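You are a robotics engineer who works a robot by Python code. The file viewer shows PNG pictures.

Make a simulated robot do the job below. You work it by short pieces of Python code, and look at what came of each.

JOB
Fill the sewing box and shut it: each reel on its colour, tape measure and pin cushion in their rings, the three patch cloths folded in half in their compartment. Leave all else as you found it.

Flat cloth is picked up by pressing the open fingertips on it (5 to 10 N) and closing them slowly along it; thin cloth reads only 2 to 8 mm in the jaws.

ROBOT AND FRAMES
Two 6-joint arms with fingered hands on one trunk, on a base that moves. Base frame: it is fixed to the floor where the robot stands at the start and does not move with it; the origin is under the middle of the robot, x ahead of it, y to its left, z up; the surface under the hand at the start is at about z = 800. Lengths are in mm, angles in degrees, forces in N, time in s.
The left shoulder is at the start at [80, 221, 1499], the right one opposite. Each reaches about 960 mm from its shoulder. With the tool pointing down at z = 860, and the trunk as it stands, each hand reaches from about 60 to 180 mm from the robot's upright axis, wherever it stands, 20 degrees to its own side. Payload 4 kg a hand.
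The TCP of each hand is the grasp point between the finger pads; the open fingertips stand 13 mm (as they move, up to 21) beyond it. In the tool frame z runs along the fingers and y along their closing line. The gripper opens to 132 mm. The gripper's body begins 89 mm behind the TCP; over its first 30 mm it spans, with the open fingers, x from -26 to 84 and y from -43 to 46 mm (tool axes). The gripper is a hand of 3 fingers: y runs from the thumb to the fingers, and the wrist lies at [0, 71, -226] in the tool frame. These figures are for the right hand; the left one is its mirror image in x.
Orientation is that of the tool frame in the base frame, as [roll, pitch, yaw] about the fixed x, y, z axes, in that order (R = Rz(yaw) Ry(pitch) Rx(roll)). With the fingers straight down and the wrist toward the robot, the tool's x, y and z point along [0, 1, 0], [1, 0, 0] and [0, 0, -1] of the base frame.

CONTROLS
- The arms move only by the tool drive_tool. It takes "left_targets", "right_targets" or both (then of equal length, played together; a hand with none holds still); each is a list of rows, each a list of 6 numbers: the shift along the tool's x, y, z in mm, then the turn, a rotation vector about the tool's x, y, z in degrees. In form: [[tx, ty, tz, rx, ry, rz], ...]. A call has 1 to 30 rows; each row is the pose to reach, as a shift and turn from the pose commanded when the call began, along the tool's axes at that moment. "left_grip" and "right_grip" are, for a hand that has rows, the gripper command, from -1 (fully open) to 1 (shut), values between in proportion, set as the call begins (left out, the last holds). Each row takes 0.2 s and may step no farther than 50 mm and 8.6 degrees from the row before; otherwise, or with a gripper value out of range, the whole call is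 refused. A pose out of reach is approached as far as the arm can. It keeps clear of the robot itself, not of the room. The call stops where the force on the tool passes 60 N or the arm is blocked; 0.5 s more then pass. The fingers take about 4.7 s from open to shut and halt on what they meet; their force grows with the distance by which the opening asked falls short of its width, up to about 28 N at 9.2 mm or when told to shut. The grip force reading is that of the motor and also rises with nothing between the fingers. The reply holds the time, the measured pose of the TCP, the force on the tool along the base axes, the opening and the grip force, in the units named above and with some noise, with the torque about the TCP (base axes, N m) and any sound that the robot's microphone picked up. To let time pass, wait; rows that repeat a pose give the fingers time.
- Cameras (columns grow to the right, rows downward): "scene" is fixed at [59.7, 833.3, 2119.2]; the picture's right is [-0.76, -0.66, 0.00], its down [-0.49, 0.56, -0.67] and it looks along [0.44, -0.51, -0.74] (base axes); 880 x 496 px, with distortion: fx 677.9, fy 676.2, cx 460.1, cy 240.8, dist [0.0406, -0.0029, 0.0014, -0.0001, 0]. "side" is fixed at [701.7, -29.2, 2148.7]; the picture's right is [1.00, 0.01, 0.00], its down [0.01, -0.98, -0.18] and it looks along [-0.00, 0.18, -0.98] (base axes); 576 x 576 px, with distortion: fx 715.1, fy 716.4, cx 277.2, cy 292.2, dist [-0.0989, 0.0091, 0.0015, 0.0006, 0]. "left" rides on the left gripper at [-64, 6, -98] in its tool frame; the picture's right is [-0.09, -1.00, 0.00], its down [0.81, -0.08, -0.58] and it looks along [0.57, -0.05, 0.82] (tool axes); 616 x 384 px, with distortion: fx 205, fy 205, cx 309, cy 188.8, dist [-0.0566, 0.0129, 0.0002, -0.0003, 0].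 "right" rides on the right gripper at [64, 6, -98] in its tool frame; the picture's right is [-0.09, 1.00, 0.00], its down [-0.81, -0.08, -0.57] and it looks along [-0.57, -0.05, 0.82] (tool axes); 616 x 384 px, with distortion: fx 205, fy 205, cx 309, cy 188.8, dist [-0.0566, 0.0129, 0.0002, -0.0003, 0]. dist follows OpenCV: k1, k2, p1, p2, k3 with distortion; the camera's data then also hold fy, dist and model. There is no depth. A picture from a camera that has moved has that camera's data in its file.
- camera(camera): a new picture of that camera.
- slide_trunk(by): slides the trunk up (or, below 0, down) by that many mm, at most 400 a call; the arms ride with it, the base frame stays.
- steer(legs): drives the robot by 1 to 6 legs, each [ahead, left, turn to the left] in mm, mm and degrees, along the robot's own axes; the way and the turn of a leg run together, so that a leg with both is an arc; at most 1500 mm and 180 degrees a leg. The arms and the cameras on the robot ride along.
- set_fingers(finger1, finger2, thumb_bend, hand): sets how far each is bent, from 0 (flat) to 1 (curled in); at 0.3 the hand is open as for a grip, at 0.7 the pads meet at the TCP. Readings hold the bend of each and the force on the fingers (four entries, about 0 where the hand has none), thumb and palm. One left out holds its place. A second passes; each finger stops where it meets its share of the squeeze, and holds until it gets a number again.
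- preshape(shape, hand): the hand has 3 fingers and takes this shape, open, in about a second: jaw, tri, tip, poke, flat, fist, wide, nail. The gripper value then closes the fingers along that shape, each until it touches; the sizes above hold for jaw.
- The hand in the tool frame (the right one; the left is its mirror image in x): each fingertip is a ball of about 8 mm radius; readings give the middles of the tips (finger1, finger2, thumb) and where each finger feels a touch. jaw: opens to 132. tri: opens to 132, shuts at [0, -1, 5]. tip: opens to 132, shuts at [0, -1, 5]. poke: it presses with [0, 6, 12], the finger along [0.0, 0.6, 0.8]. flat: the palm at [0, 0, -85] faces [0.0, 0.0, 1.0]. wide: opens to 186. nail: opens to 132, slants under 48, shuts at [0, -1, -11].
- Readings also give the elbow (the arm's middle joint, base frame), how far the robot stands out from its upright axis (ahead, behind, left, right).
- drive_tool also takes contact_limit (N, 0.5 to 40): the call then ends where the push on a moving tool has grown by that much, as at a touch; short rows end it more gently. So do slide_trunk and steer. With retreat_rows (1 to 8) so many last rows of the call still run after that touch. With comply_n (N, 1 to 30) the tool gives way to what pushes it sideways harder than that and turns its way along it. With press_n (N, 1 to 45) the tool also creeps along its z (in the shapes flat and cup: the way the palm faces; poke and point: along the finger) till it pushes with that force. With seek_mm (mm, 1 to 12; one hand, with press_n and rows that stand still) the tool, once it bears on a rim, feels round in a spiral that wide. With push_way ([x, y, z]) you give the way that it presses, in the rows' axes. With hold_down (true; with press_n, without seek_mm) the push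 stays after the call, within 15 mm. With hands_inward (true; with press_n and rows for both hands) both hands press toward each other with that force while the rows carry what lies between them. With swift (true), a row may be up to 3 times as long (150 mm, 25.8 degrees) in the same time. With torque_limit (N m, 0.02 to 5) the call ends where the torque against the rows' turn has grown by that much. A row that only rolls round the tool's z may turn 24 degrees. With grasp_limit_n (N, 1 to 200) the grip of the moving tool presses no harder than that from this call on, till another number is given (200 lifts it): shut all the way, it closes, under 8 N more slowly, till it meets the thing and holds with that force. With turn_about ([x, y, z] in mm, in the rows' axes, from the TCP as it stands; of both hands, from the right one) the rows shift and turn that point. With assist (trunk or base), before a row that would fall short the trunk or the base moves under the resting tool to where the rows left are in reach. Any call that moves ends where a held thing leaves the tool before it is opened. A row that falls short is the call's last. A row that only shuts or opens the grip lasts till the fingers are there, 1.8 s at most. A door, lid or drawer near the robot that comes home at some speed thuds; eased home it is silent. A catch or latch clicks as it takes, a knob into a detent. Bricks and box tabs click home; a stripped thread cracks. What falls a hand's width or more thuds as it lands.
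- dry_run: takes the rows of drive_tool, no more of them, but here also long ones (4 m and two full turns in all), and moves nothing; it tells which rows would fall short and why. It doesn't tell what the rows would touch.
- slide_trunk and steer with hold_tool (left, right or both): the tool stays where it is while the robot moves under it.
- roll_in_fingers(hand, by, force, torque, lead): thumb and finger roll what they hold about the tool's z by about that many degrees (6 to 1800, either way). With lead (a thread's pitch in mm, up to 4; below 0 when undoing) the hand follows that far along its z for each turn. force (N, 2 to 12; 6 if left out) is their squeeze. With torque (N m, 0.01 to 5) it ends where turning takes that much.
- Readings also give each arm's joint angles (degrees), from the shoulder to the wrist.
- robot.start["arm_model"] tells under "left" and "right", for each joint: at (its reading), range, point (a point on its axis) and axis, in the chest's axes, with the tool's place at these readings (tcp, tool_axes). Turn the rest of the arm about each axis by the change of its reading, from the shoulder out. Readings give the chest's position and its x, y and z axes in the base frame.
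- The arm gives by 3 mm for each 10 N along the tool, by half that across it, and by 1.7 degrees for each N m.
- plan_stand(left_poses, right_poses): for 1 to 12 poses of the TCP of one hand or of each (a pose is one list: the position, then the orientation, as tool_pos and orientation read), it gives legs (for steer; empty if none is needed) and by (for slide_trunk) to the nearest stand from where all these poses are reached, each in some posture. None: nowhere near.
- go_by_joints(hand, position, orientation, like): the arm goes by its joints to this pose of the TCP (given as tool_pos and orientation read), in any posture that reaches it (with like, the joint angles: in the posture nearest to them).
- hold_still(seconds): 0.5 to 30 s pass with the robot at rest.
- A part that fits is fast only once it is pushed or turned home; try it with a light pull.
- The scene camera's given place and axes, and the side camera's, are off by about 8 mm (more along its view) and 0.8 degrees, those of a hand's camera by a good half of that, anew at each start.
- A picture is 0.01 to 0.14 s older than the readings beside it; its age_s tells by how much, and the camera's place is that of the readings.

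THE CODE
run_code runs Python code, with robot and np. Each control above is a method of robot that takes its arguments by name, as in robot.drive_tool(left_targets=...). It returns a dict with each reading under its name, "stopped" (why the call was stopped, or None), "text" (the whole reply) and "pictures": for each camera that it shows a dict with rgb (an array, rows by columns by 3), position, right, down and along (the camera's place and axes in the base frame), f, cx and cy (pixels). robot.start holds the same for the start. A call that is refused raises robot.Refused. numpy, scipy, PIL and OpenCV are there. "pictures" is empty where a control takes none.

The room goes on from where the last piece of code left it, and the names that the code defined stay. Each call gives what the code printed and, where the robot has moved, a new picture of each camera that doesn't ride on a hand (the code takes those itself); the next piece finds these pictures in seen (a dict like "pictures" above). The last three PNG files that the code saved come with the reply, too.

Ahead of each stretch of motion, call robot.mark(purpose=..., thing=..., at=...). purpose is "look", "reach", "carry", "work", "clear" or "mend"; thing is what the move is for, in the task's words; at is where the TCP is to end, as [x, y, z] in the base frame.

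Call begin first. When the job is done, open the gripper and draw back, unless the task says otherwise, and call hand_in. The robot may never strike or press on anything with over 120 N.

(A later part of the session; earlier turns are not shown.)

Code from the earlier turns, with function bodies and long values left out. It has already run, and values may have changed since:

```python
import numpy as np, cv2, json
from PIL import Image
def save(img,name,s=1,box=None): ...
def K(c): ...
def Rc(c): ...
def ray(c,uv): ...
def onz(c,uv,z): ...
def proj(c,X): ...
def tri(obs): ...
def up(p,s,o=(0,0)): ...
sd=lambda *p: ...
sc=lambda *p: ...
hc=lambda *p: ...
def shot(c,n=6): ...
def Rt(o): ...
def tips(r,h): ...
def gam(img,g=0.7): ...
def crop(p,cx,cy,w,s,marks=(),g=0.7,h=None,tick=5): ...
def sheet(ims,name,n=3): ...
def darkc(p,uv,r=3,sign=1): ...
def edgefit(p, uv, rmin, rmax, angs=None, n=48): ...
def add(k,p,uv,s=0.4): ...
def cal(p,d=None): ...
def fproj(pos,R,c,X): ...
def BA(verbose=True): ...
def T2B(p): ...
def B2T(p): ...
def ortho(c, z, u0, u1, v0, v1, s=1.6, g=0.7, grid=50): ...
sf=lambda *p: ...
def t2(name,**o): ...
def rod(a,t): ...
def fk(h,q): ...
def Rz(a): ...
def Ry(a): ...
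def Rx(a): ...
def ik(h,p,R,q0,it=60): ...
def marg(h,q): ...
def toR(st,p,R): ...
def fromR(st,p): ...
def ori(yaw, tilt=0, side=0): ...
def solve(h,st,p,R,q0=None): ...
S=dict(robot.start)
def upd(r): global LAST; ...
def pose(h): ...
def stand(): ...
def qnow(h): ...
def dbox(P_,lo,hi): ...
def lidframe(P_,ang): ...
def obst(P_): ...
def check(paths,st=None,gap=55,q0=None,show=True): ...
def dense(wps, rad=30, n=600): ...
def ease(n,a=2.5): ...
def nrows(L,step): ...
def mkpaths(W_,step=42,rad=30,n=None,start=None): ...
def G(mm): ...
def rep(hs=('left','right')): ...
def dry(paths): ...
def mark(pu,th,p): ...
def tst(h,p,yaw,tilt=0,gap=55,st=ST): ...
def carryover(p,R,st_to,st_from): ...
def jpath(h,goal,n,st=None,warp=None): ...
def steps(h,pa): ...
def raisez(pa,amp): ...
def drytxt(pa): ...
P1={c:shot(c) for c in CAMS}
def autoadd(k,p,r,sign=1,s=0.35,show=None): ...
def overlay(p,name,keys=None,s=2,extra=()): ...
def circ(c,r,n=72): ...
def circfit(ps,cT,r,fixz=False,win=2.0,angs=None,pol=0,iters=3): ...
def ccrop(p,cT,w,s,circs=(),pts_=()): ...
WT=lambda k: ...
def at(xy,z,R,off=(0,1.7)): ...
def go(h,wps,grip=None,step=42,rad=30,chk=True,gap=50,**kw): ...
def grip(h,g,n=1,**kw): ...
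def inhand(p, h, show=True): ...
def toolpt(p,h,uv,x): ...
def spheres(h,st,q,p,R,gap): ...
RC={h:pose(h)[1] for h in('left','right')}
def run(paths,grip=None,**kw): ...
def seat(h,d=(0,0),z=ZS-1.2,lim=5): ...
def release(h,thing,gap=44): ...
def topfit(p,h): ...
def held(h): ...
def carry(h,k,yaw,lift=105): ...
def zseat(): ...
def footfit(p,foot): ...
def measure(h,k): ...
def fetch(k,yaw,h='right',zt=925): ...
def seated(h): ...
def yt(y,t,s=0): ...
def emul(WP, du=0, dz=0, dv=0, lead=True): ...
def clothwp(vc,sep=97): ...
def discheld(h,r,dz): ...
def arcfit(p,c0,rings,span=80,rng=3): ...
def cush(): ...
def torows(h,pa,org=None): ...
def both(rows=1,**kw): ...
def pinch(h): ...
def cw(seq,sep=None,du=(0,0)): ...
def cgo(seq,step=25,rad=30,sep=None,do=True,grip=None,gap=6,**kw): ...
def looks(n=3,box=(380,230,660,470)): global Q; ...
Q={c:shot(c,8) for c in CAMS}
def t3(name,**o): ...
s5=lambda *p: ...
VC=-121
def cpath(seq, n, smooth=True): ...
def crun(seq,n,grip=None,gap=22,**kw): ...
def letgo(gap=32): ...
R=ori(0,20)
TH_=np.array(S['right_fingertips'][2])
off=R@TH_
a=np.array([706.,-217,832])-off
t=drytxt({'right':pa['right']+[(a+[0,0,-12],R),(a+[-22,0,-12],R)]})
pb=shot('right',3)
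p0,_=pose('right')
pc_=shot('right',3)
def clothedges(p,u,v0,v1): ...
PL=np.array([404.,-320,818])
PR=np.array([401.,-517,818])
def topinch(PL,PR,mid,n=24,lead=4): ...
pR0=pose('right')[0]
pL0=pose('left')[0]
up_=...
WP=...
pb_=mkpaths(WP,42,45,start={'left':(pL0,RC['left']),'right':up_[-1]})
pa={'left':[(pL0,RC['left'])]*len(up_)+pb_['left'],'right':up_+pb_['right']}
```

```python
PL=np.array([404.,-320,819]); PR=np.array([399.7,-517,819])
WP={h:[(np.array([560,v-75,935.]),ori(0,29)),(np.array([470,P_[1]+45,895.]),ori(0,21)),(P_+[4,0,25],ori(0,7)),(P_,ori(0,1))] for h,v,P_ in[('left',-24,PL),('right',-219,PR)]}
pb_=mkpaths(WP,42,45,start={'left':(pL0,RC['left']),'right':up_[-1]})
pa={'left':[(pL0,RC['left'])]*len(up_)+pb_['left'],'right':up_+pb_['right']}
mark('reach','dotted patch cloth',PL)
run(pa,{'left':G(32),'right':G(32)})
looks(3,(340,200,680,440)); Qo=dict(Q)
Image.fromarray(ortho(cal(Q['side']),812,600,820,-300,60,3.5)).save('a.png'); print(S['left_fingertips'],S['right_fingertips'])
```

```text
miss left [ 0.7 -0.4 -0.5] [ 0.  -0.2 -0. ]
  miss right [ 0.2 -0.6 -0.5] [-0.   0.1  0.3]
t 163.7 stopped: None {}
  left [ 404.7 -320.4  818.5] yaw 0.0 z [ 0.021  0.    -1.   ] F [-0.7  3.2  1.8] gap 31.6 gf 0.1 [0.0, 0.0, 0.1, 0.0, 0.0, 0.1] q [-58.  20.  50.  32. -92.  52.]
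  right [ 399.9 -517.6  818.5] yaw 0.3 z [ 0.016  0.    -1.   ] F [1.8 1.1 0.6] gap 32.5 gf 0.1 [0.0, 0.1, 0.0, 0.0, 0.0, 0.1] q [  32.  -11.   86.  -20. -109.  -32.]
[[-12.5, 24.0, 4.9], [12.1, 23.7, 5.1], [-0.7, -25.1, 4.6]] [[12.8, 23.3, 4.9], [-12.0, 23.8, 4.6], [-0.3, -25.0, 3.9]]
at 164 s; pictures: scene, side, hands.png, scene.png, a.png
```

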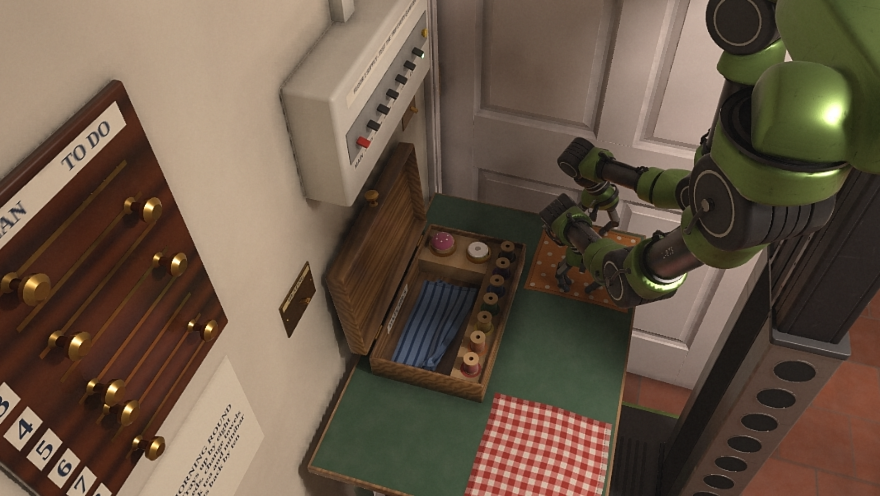

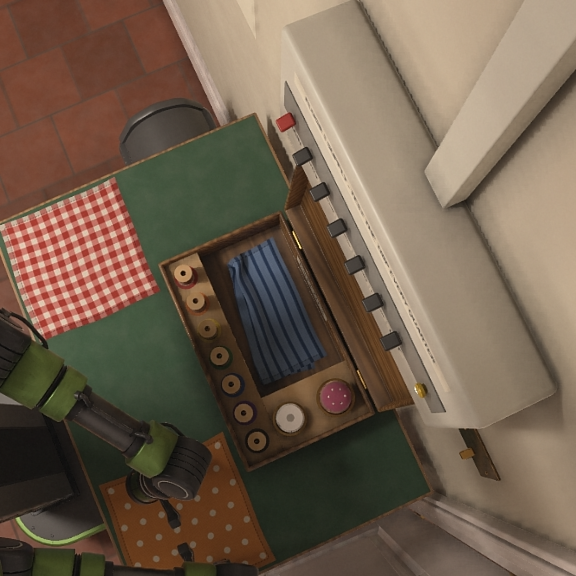

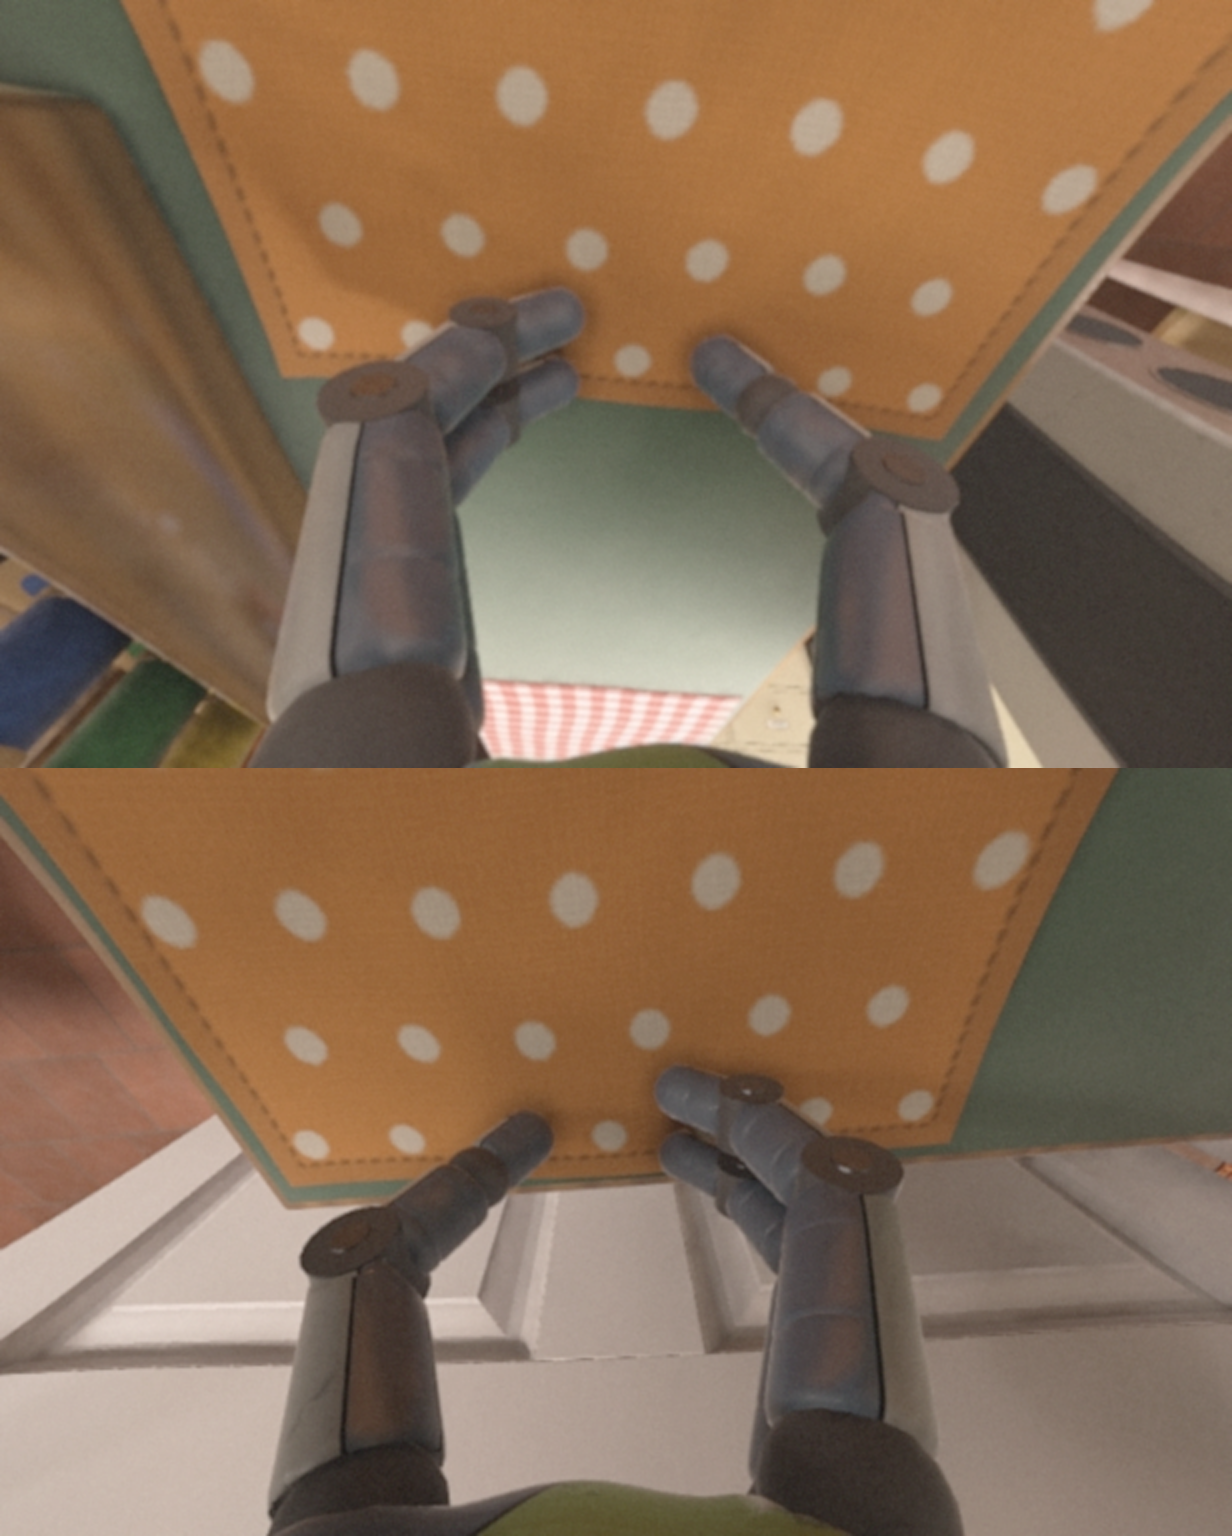

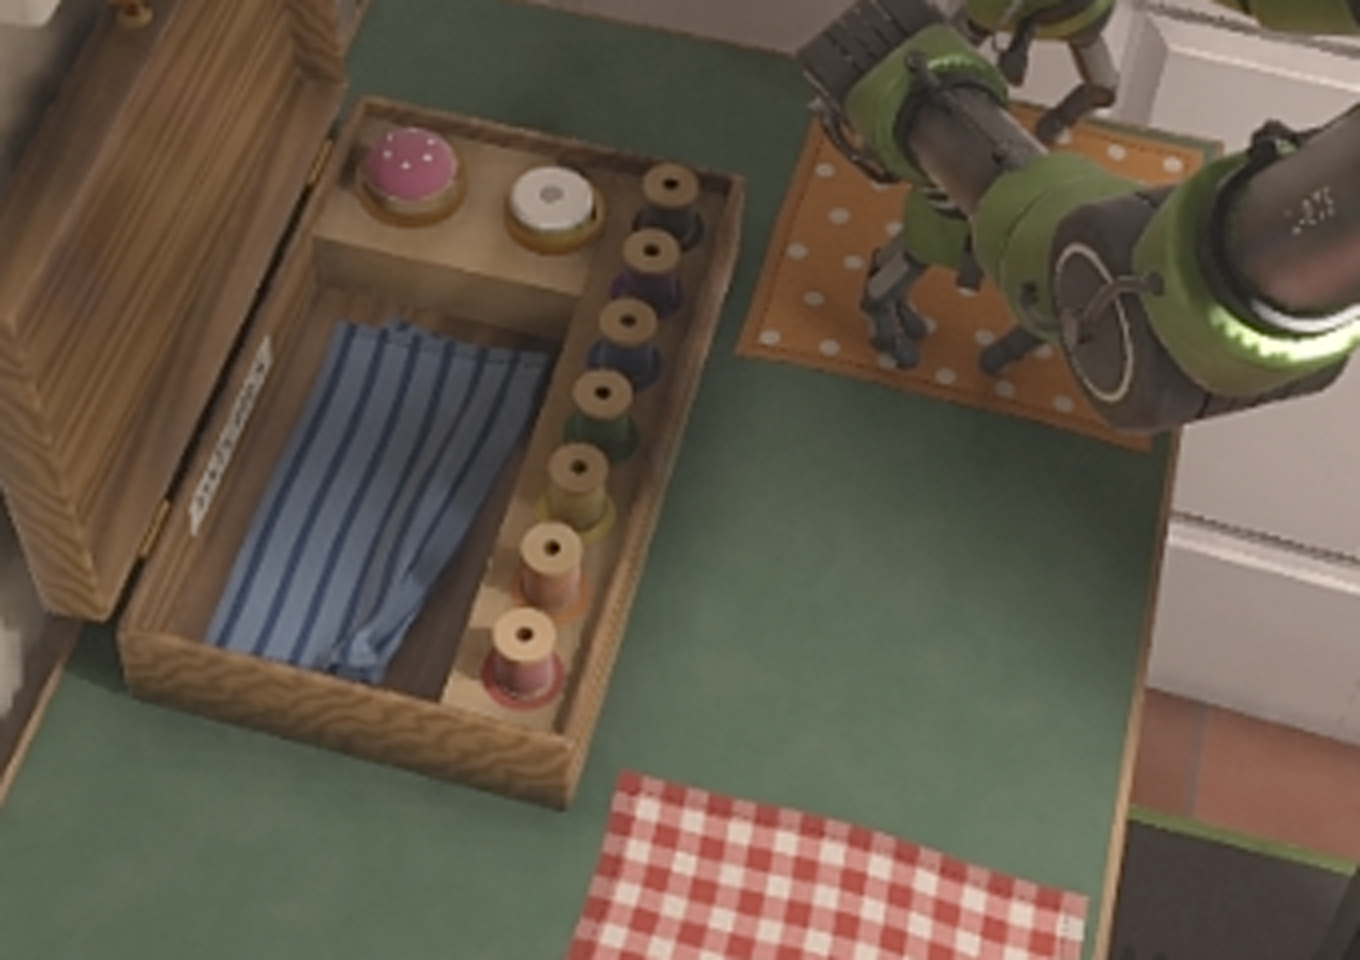

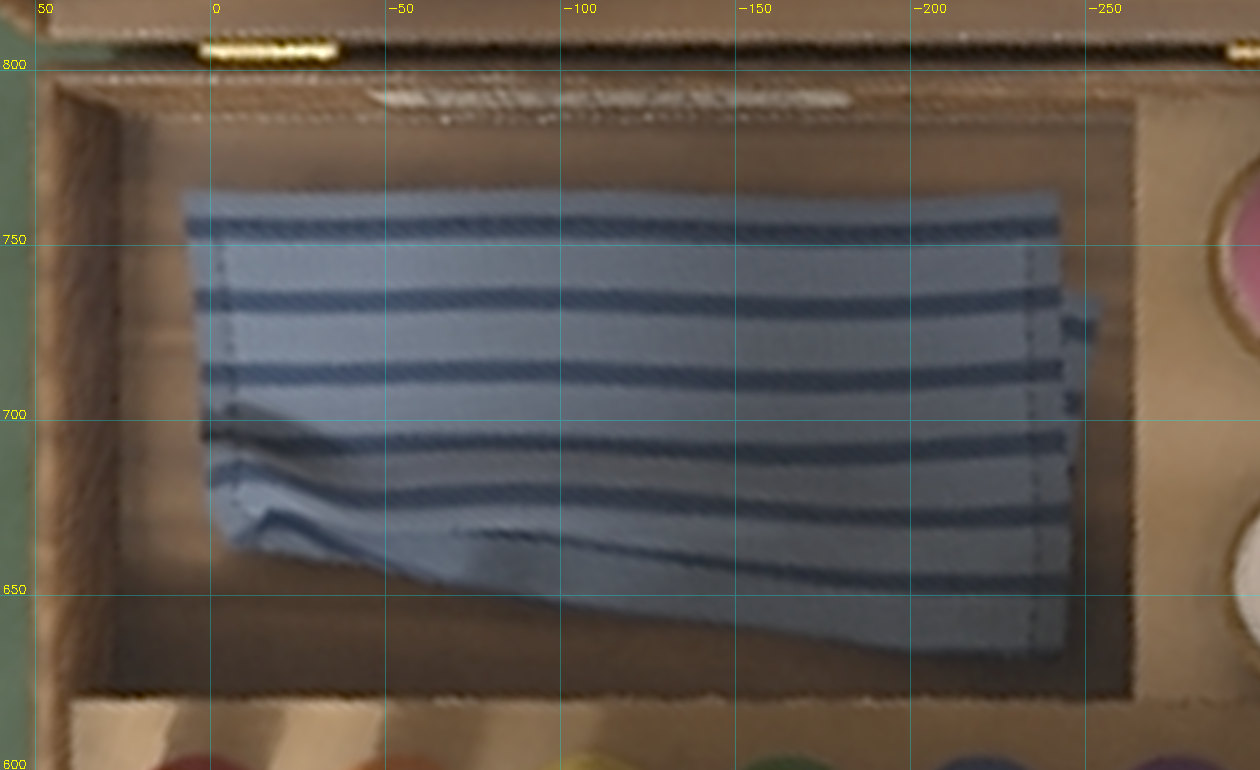

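```python
def pinchup(name,F=10,deeper=2.5):
    mark('work',name,pose('left')[0]-[0,0,4])
    run({h:[(pose(h)[0]-[0,0,1],ori(0,0.2))]*5 for h in('left','right')},press_n=F)
    if min(S['left_wrist_force'][2],S['right_wrist_force'][2])<F-2: both(3,press_n=F)
    rows=[[0,0,float(z),0,0,0] for z in np.array([0,.1,.3,.55,.8,1,1,1])*deeper]
    upd(robot.drive_tool(left_targets=rows,right_targets=rows,left_grip=1,right_grip=1,grasp_limit_n=200)); rep(); print(S['left_fingertips'],S['right_fingertips'])
pinchup('dotted patch cloth')
looks(3,(340,200,680,440))
Image.fromarray(np.hstack([ortho(cal(Q['left']),802.5,260,550,-420,-270,3,grid=25),ortho(cal(Q['right']),802.5,260,550,-570,-420,3,grid=25)])).save('a.png')
```

```text
miss left [-0.1  0.2 -2.6] [-0.3  0.2 -0. ]
  miss right [ 0.9  0.3 -2.4] [-0.3  0.3 -0.1]
t 165.1 stopped: None {}
  left [ 404.5 -320.2  814.9] yaw -0.0 z [-0.    -0.005 -1.   ] F [-0.5  5.3 11.4] gap 32.5 gf 0.1 [0.0, 0.0, 0.1, 0.1, 0.0, 0.0] q [-57.  21.  46.  33. -92.  50.]
  right [ 400.8 -517.4  815.1] yaw -0.1 z [-0.002 -0.005 -1.   ] F [ 2.   1.6 10.1] gap 31.3 gf 0.1 [0.1, 0.0, 0.0, 0.0, 0.1, 0.0] q [  31.  -10.   84.  -20. -109.  -31.]
t 169.1 stopped: None {}
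  left [ 404.5 -320.8  811.9] yaw 0.0 z [-0.    -0.003 -1.   ] F [-0.1  4.4  8.8] gap 8.1 gf 28.0 [0.1, 0.0, 0.1, 0.0, 0.1, 0.0] q [-57.  21.  45.  33. -91.  50.]
  right [ 400.6 -517.3  811.7] yaw -0.1 z [-0.005 -0.003 -1.   ] F [1.  1.6 7.8] gap 8.7 gf 27.4 [0.1, 0.0, 0.0, 0.0, 0.1, 0.1] q [  31.  -10.   84.  -20. -109.  -31.]
[[-12.4, -2.3, 2.5], [11.4, -2.8, 2.3], [0.3, -14.4, 1.0]] [[11.3, -2.5, 2.5], [-12.7, -3.1, 2.2], [-0.1, -15.5, 0.7]]
at 169 s; pictures: scene, side, hands.png, scene.png, a.png
```

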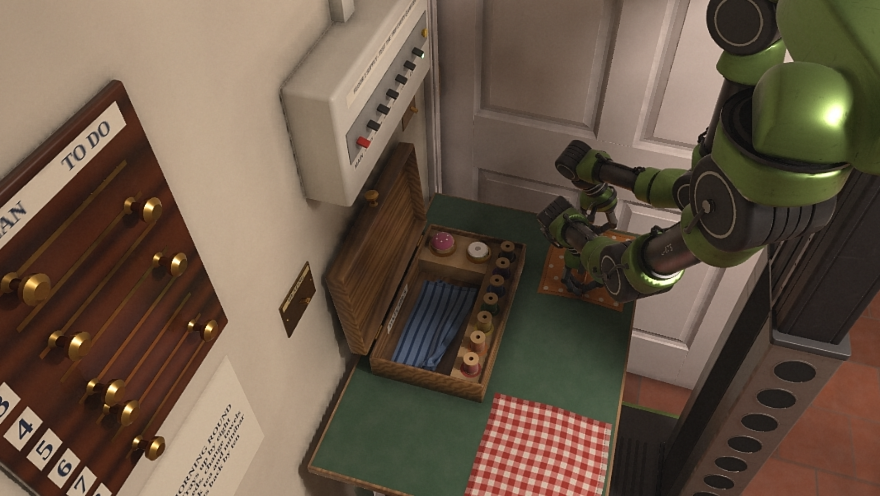

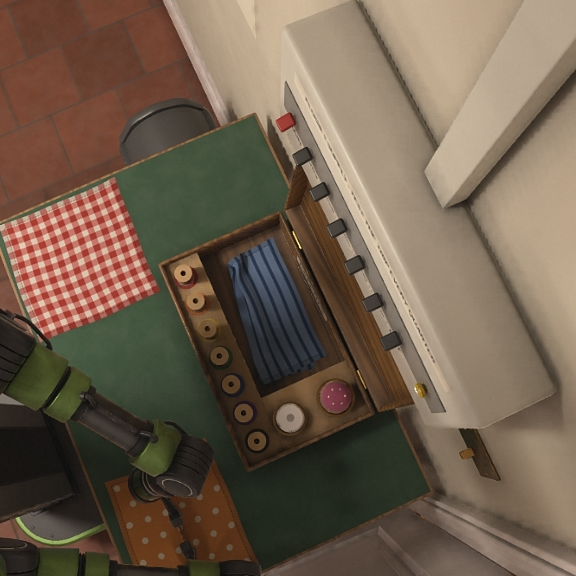

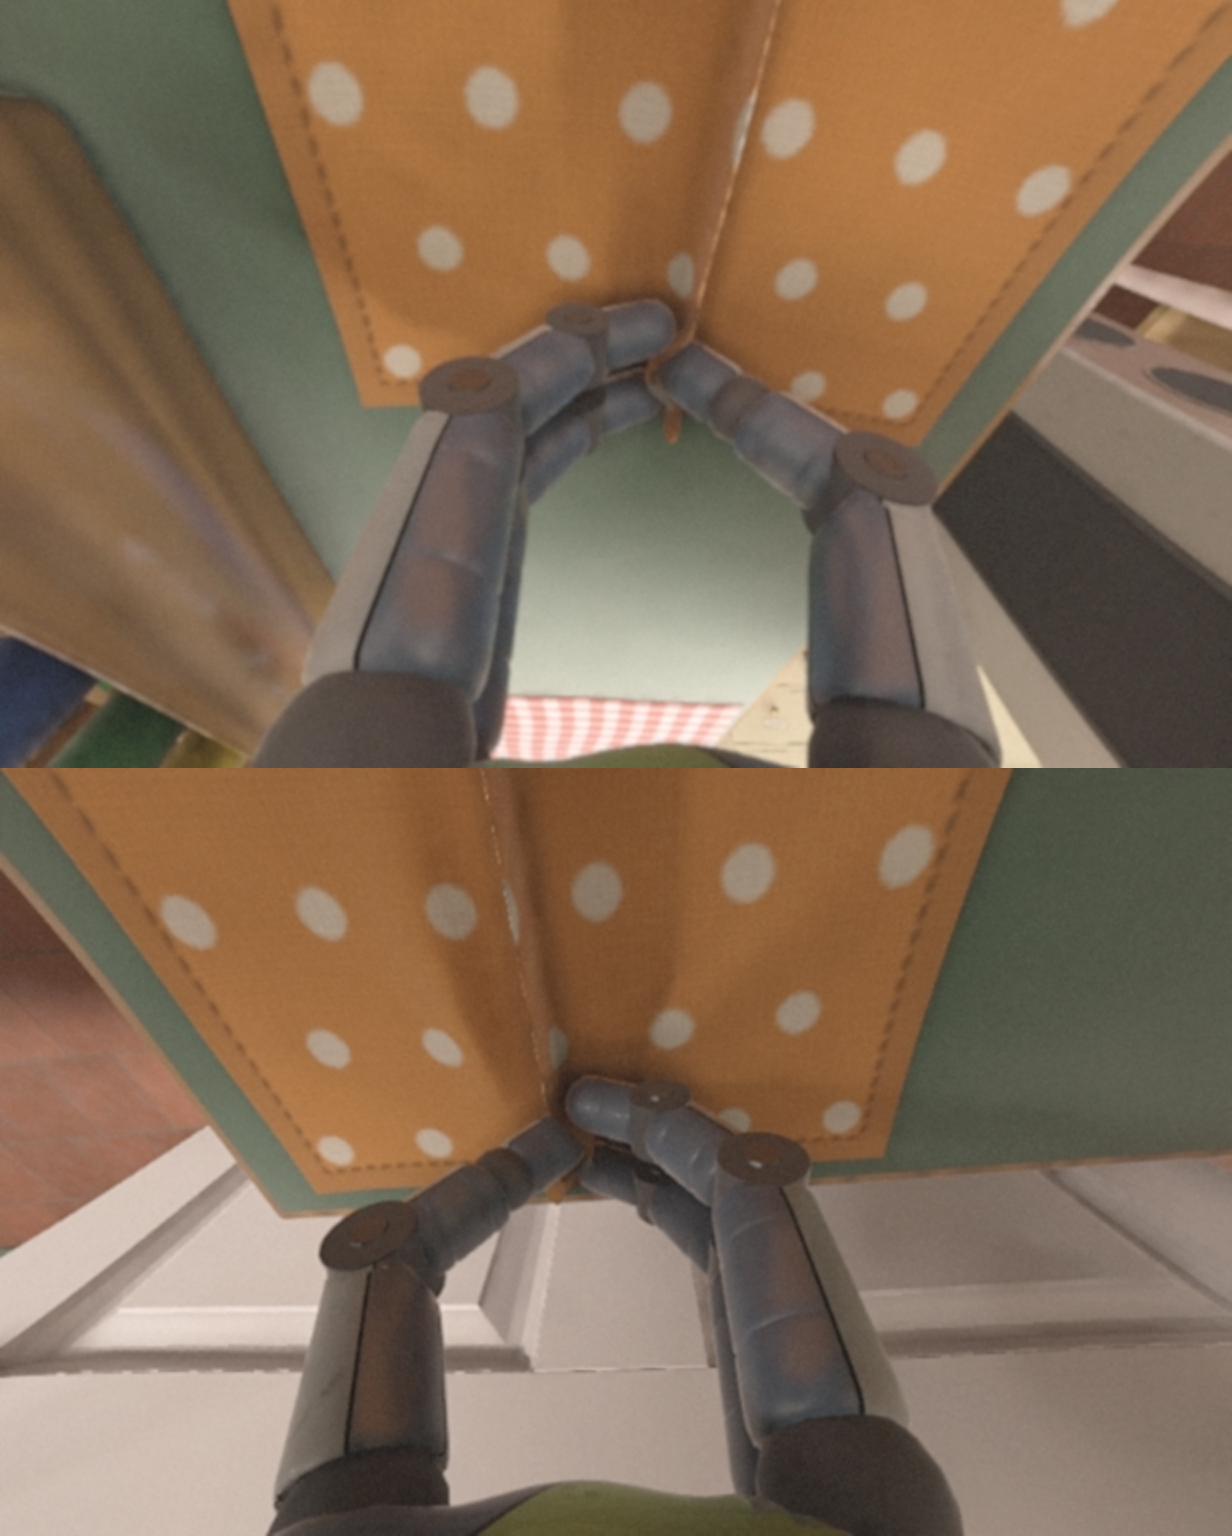

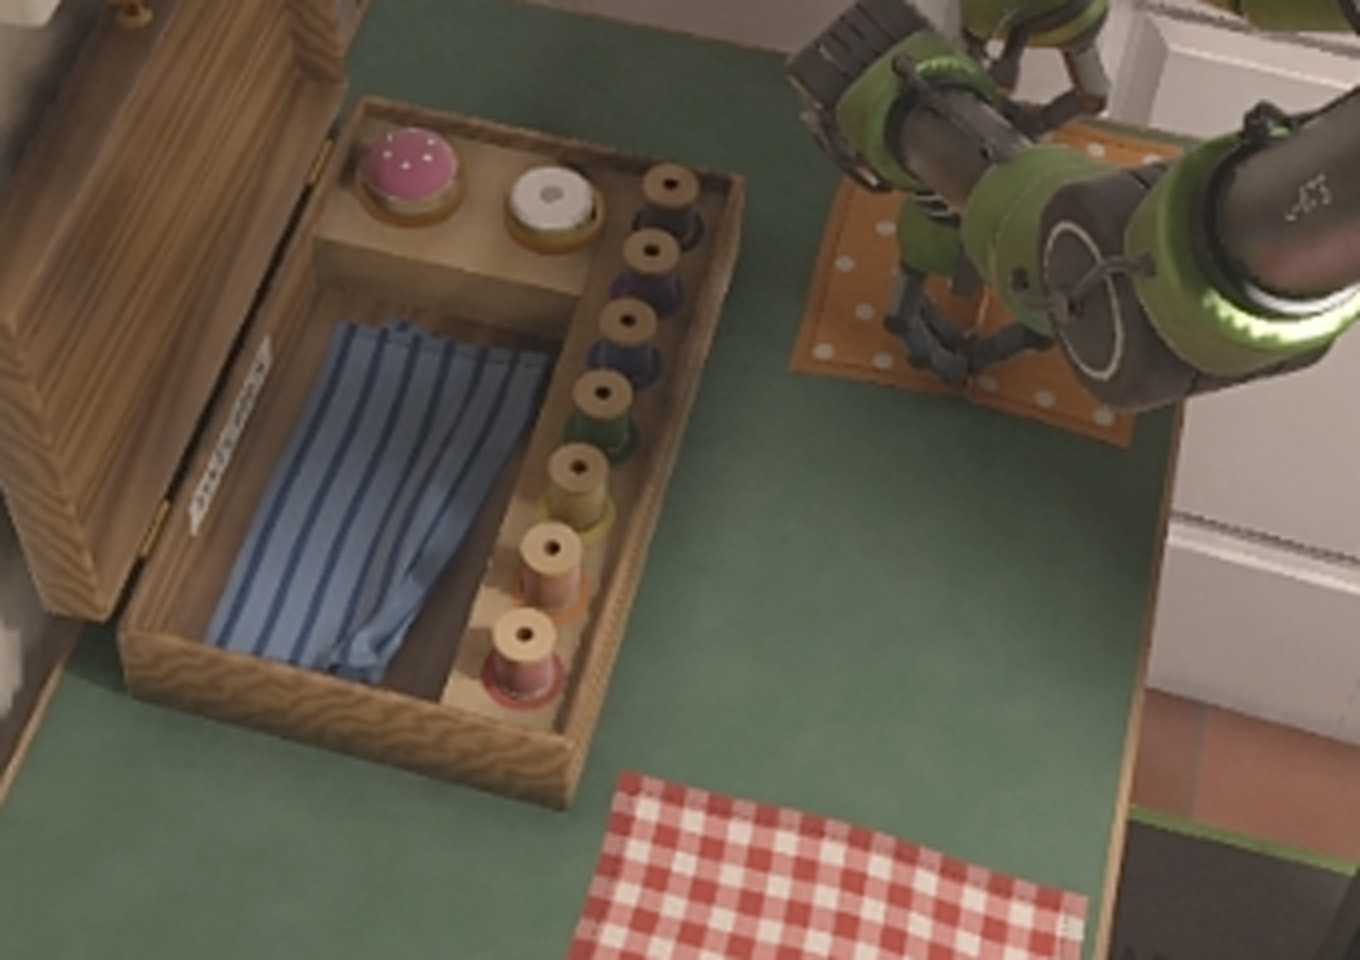

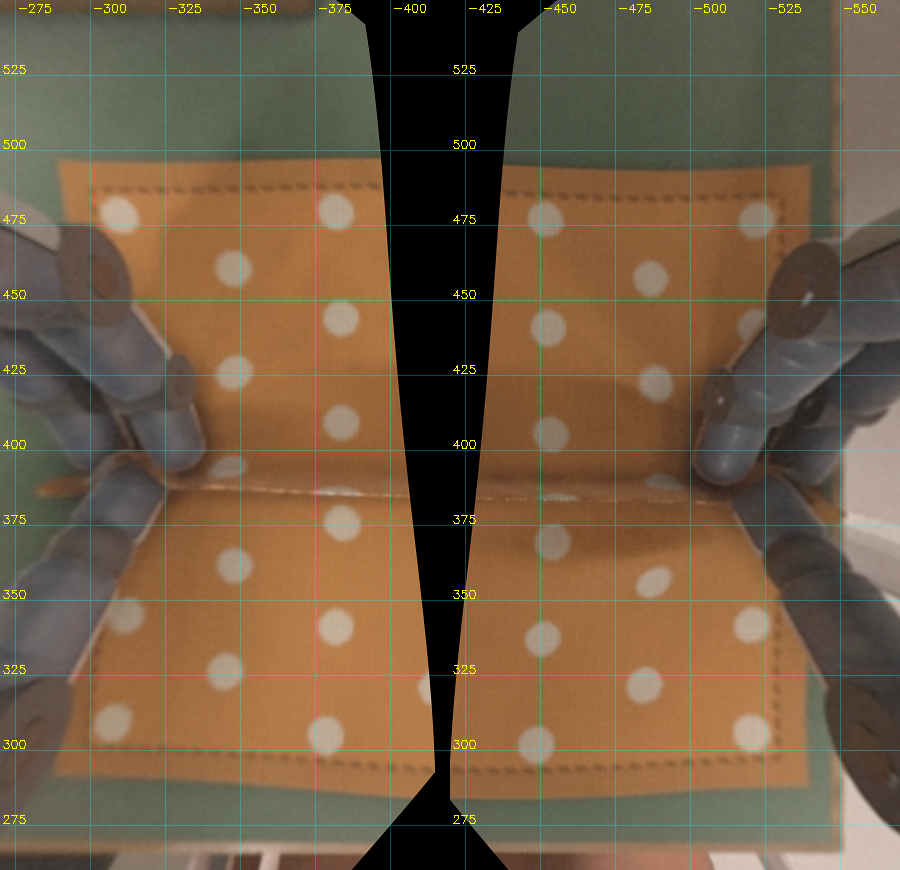

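```python
PIN=np.array([0,-8.7,1.7]); a,b=pinch('left'),pinch('right'); SEP=a[1]-b[1]; m=(a+b)/2; print(a,b,SEP)
mark('work','dotted patch cloth',(415,m[1],935))
if cgo([((m[0],m[1],835),6),((m[0]+4,m[1],880),16),((m[0]+20,m[1]+10,932),25)],step=19):
    looks(3,(380,150,680,400))
    mark('carry','dotted patch cloth',(752,VC,950))
    cgo([((440,-230,945),28),((490,-150,1024),39),((665,VC,1024),40),((740,VC,990),36),((752,VC,945),32)],step=32,rad=50,do=False)
```

```text
[ 395.82339197 -320.76540061  810.20001036] [ 391.87700533 -517.27641472  810.04558627] 196.51101411254774
left rows 10 noIK [] margin [ 40.  72.  46. 132.  14. 104.] maxdq 7 q [ -67.    6.   89.   14. -101.   68.] {'table': (3, 0, 27)}
right rows 10 noIK [] margin [ 66.  41.  28. 143.   7. 130.] maxdq 5 q [  41.  -25.  119.  -10. -105.  -42.] {'table': (3, 0, 27), 'door': (54, 1, 13)}
 arm-arm 29 9
right hand would fall short: row 10 (row 10: the arm would meet the robot's body; short by 4.0 mm and 1.0 degrees; no clear posture reaches the last pose from here; it does with the base 100.0 mm ahead and 0.0 to the left; it does with the tool turned by [12.0, 6.0, 6.0] degrees about the base axes; with assist the robot looks for a place from which the rows are in reach)
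left fingertips at the last pose, as now bent (base frame): [[515.0, -120.0, 932.0], [505.0, -99.0, 932.0], [500.0, -114.0, 928.0]]
right fingertips at the last pose, as now bent (base frame): [[586.0, -279.0, 933.0], [596.0, -301.0, 932.0], [580.0, -295.0, 928.0]]
at 169 s; pictures: scene, side
```

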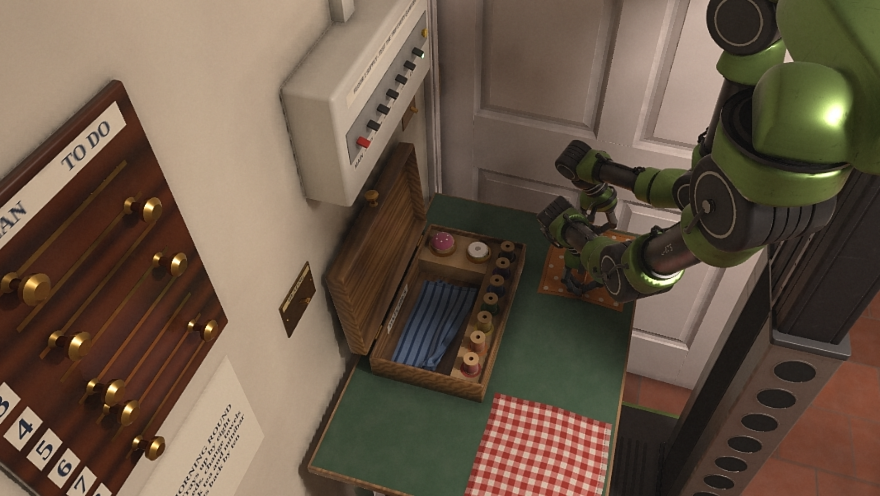

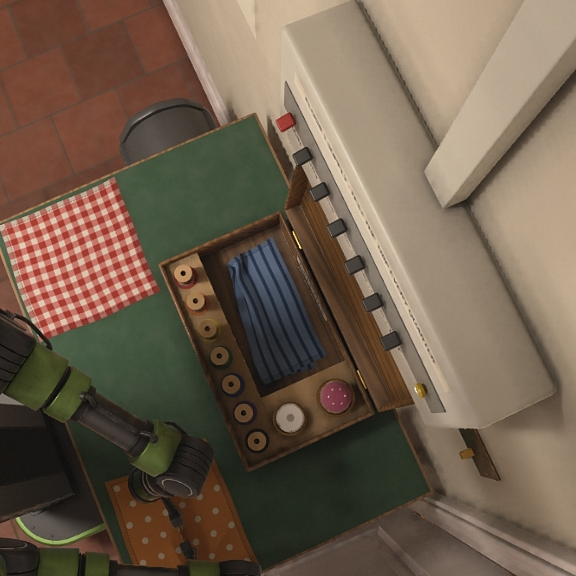

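```python
if cgo([((m[0]+1,m[1],835),6),((m[0]+15,m[1],882),15),((m[0]+55,m[1]+8,930),24)],step=19):
    looks(3,(380,150,680,400))
    cgo([((485,-260,938),27),((500,-150,1024),39),((665,VC,1024),40),((740,VC,990),36),((752,VC,945),32)],step=32,rad=50,do=False)
```

```text
left rows 10 noIK [] margin [ 44.  75.  46. 132.  13. 108.] maxdq 7 q [ -62.    9.   85.   14. -102.   64.] {'table': (3, 0, 27)}
right rows 10 noIK [] margin [ 70.  46.  32. 143.   7. 134.] maxdq 5 q [  36.  -20.  115.  -10. -108.  -37.] {'table': (3, 0, 27), 'door': (54, 1, 13)}
 arm-arm 29 9
every row is in reach
  miss left [-0.3  0.2 -2.3] [ 0.1 -0.1 -0. ]
  miss right [ 0.6 -0.8 -2.5] [0.2 0.1 0. ]
t 171.7 stopped: None {}
  left [ 455.8 -312.6  932.8] yaw -0.0 z [ 0.408  0.002 -0.913] F [-1.4  1.3  0.6] gap 6.8 gf 27.6 [0.1, 0.0, 0.1, 0.0, 0.1, 0.1] q [ -62.    9.   86.   14. -102.   64.]
  right [ 456.7 -510.1  932.6] yaw -0.1 z [ 0.405  0.003 -0.914] F [-0.   2.1 -0.5] gap 8.4 gf 28.1 [0.1, 0.0, 0.1, 0.0, 0.0, 0.0] q [  35.  -20.  114.   -9. -108.  -36.]
  pinch [ 448.5 -312.6  927.7] [ 449.4 -510.1  927.5]
left rows 21 noIK [] margin [ 45.  47.  20. 150.   4. 109.] maxdq 8 q [ -12.   17.   77.    2. -101.   12.] {'lid': (42, 20, 20)}
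right rows 21 noIK [] margin [ 73.  41.  18. 155.   4. 137.] maxdq 8 q [ -16.   18.   75.    2. -101.   17.] {}
 arm-arm 29 20
every row is in reach
at 173 s; pictures: scene, side, hands.png, scene.png
```

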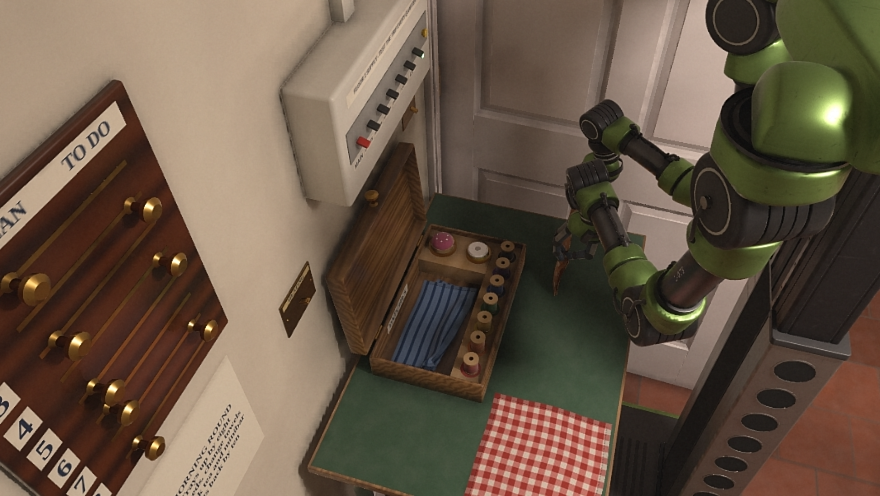

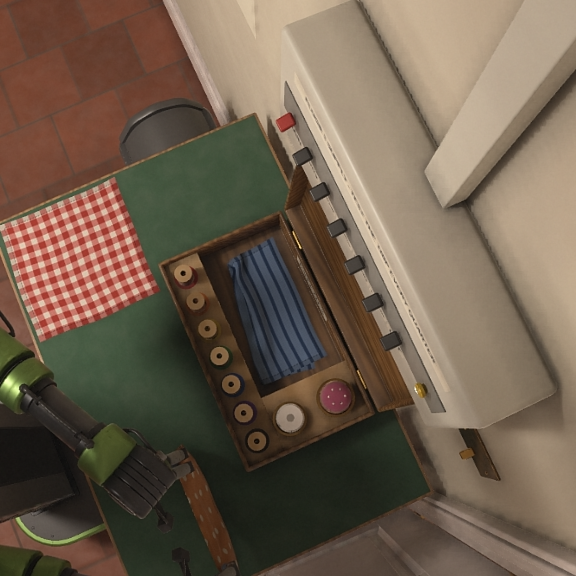

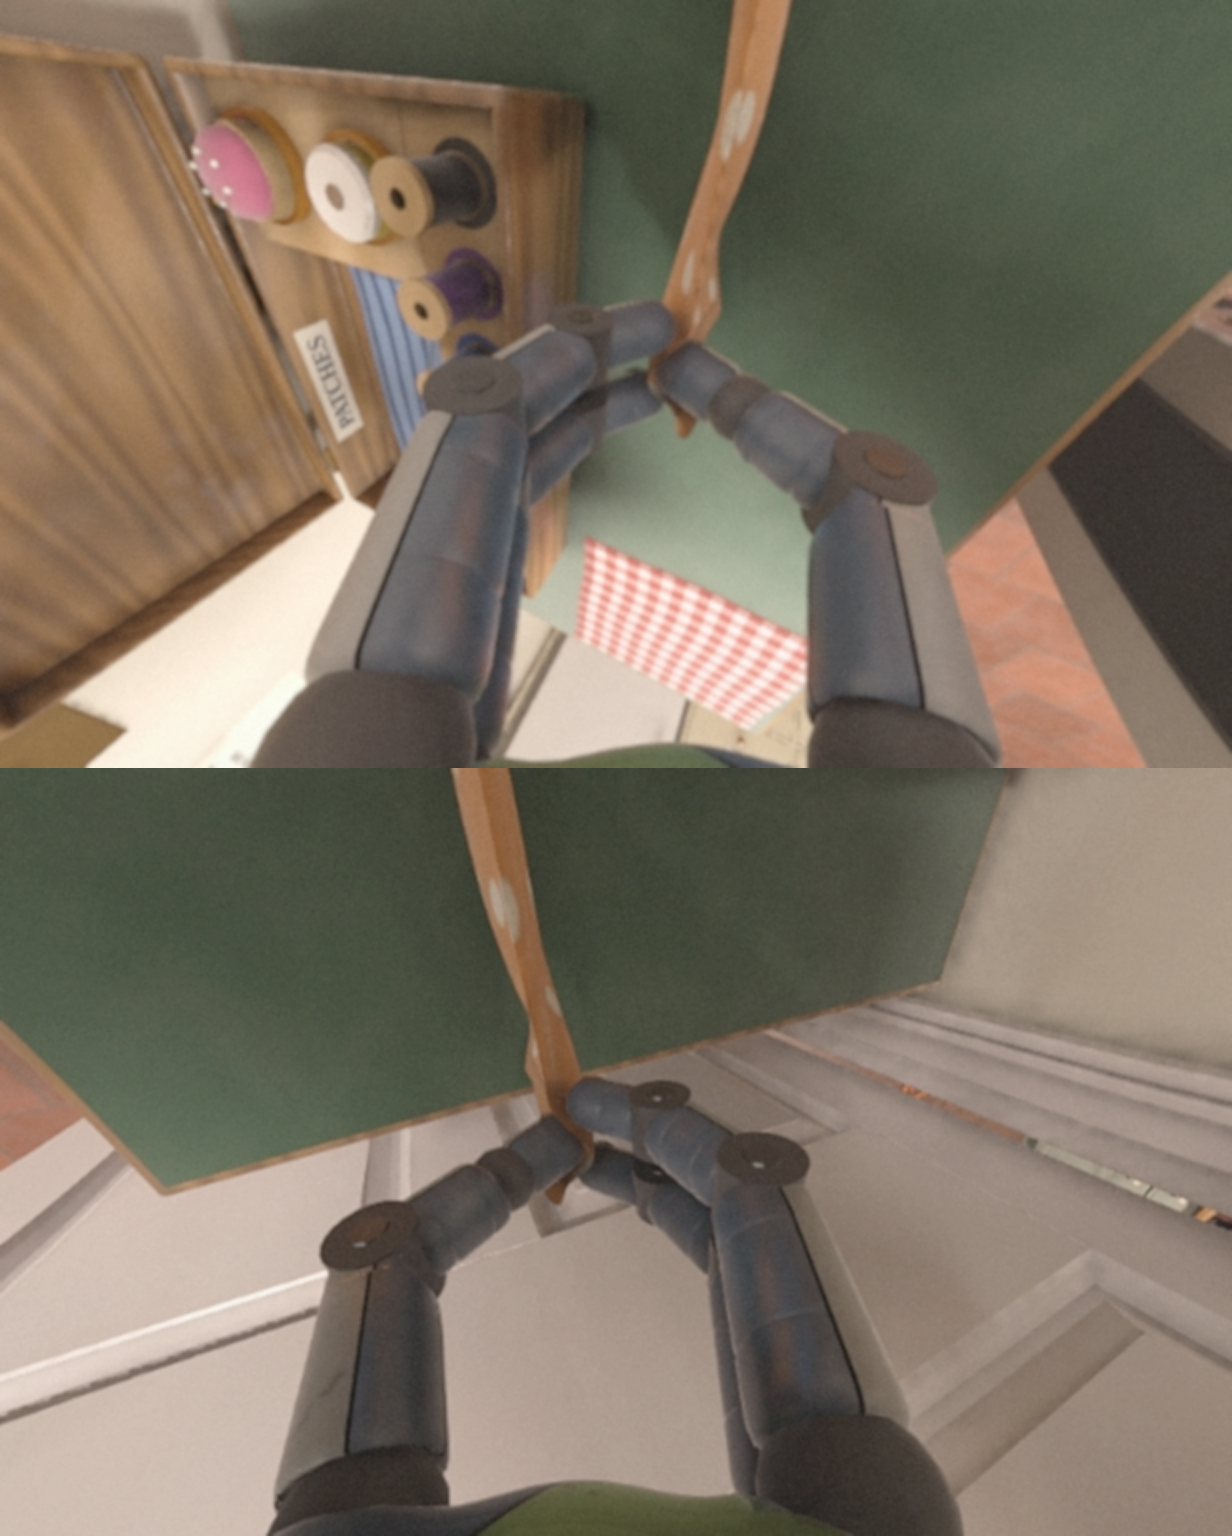

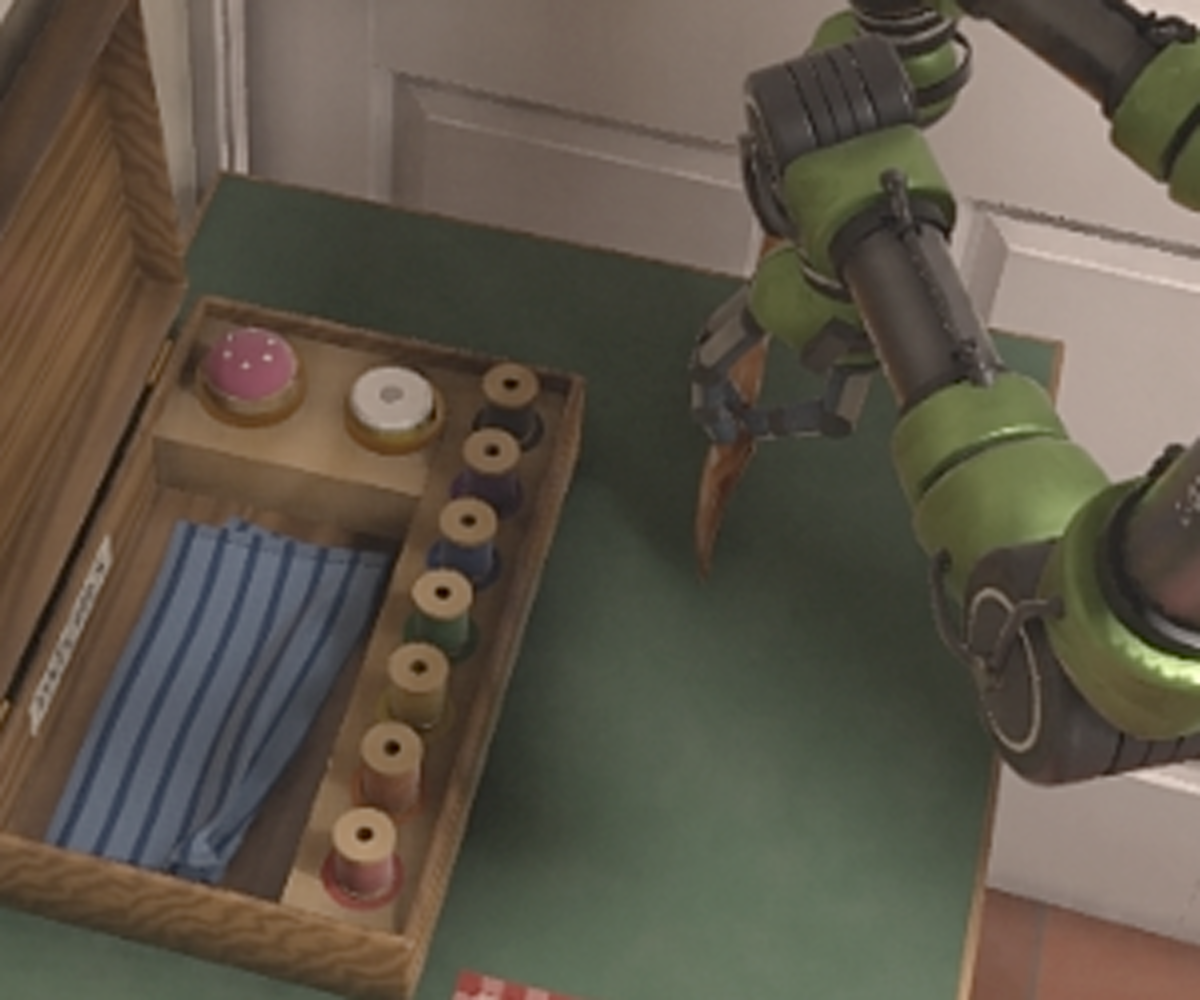

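```python
SEP=196.
mark('carry','dotted patch cloth',(770,VC,945))
cgo([((485,-260,938),27),((500,-150,1024),39),((665,VC,1024),40),((748,VC,990),36),((764,VC,938),31)],step=30,rad=50)
looks(3,(340,200,620,440))
```

```text
left rows 23 noIK [] margin [ 45.  47.  21. 150.   4. 109.] maxdq 8 q [ -12.   20.   71.    2. -100.   12.] {'lid': (35, 22, 20)}
right rows 23 noIK [] margin [ 73.  41.  18. 155.   4. 137.] maxdq 8 q [-16.  21.  70.   3. -99.  17.] {'lid': (49, 22, 20)}
 arm-arm 28 22
every row is in reach
  miss left [-0.3  0.4  0.4] [-0.  -0.1 -0.1]
  miss right [-0.7  0.3  1. ] [ 0.2 -0.   0. ]
t 179.0 stopped: None {}
  left [770.3 -22.6 944.3] yaw -0.1 z [ 0.517 -0.001 -0.856] F [-1.2  2.9  1.3] gap 6.8 gf 28.2 [0.1, 0.1, 0.0, 0.0, 0.0, 0.0] q [ -11.   19.   72.    2. -100.   11.]
  right [ 769.9 -218.7  944.9] yaw -0.1 z [ 0.515  0.003 -0.857] F [-0.3  0.5 -0.4] gap 8.4 gf 27.8 [0.0, 0.0, 0.1, 0.0, 0.0, 0.0] q [ -16.   21.   70.    3. -100.   17.]
  pinch [763.7 -22.6 938.4] [ 763.3 -218.7  939. ]
at 179 s; pictures: scene, side, hands.png, scene.png
```

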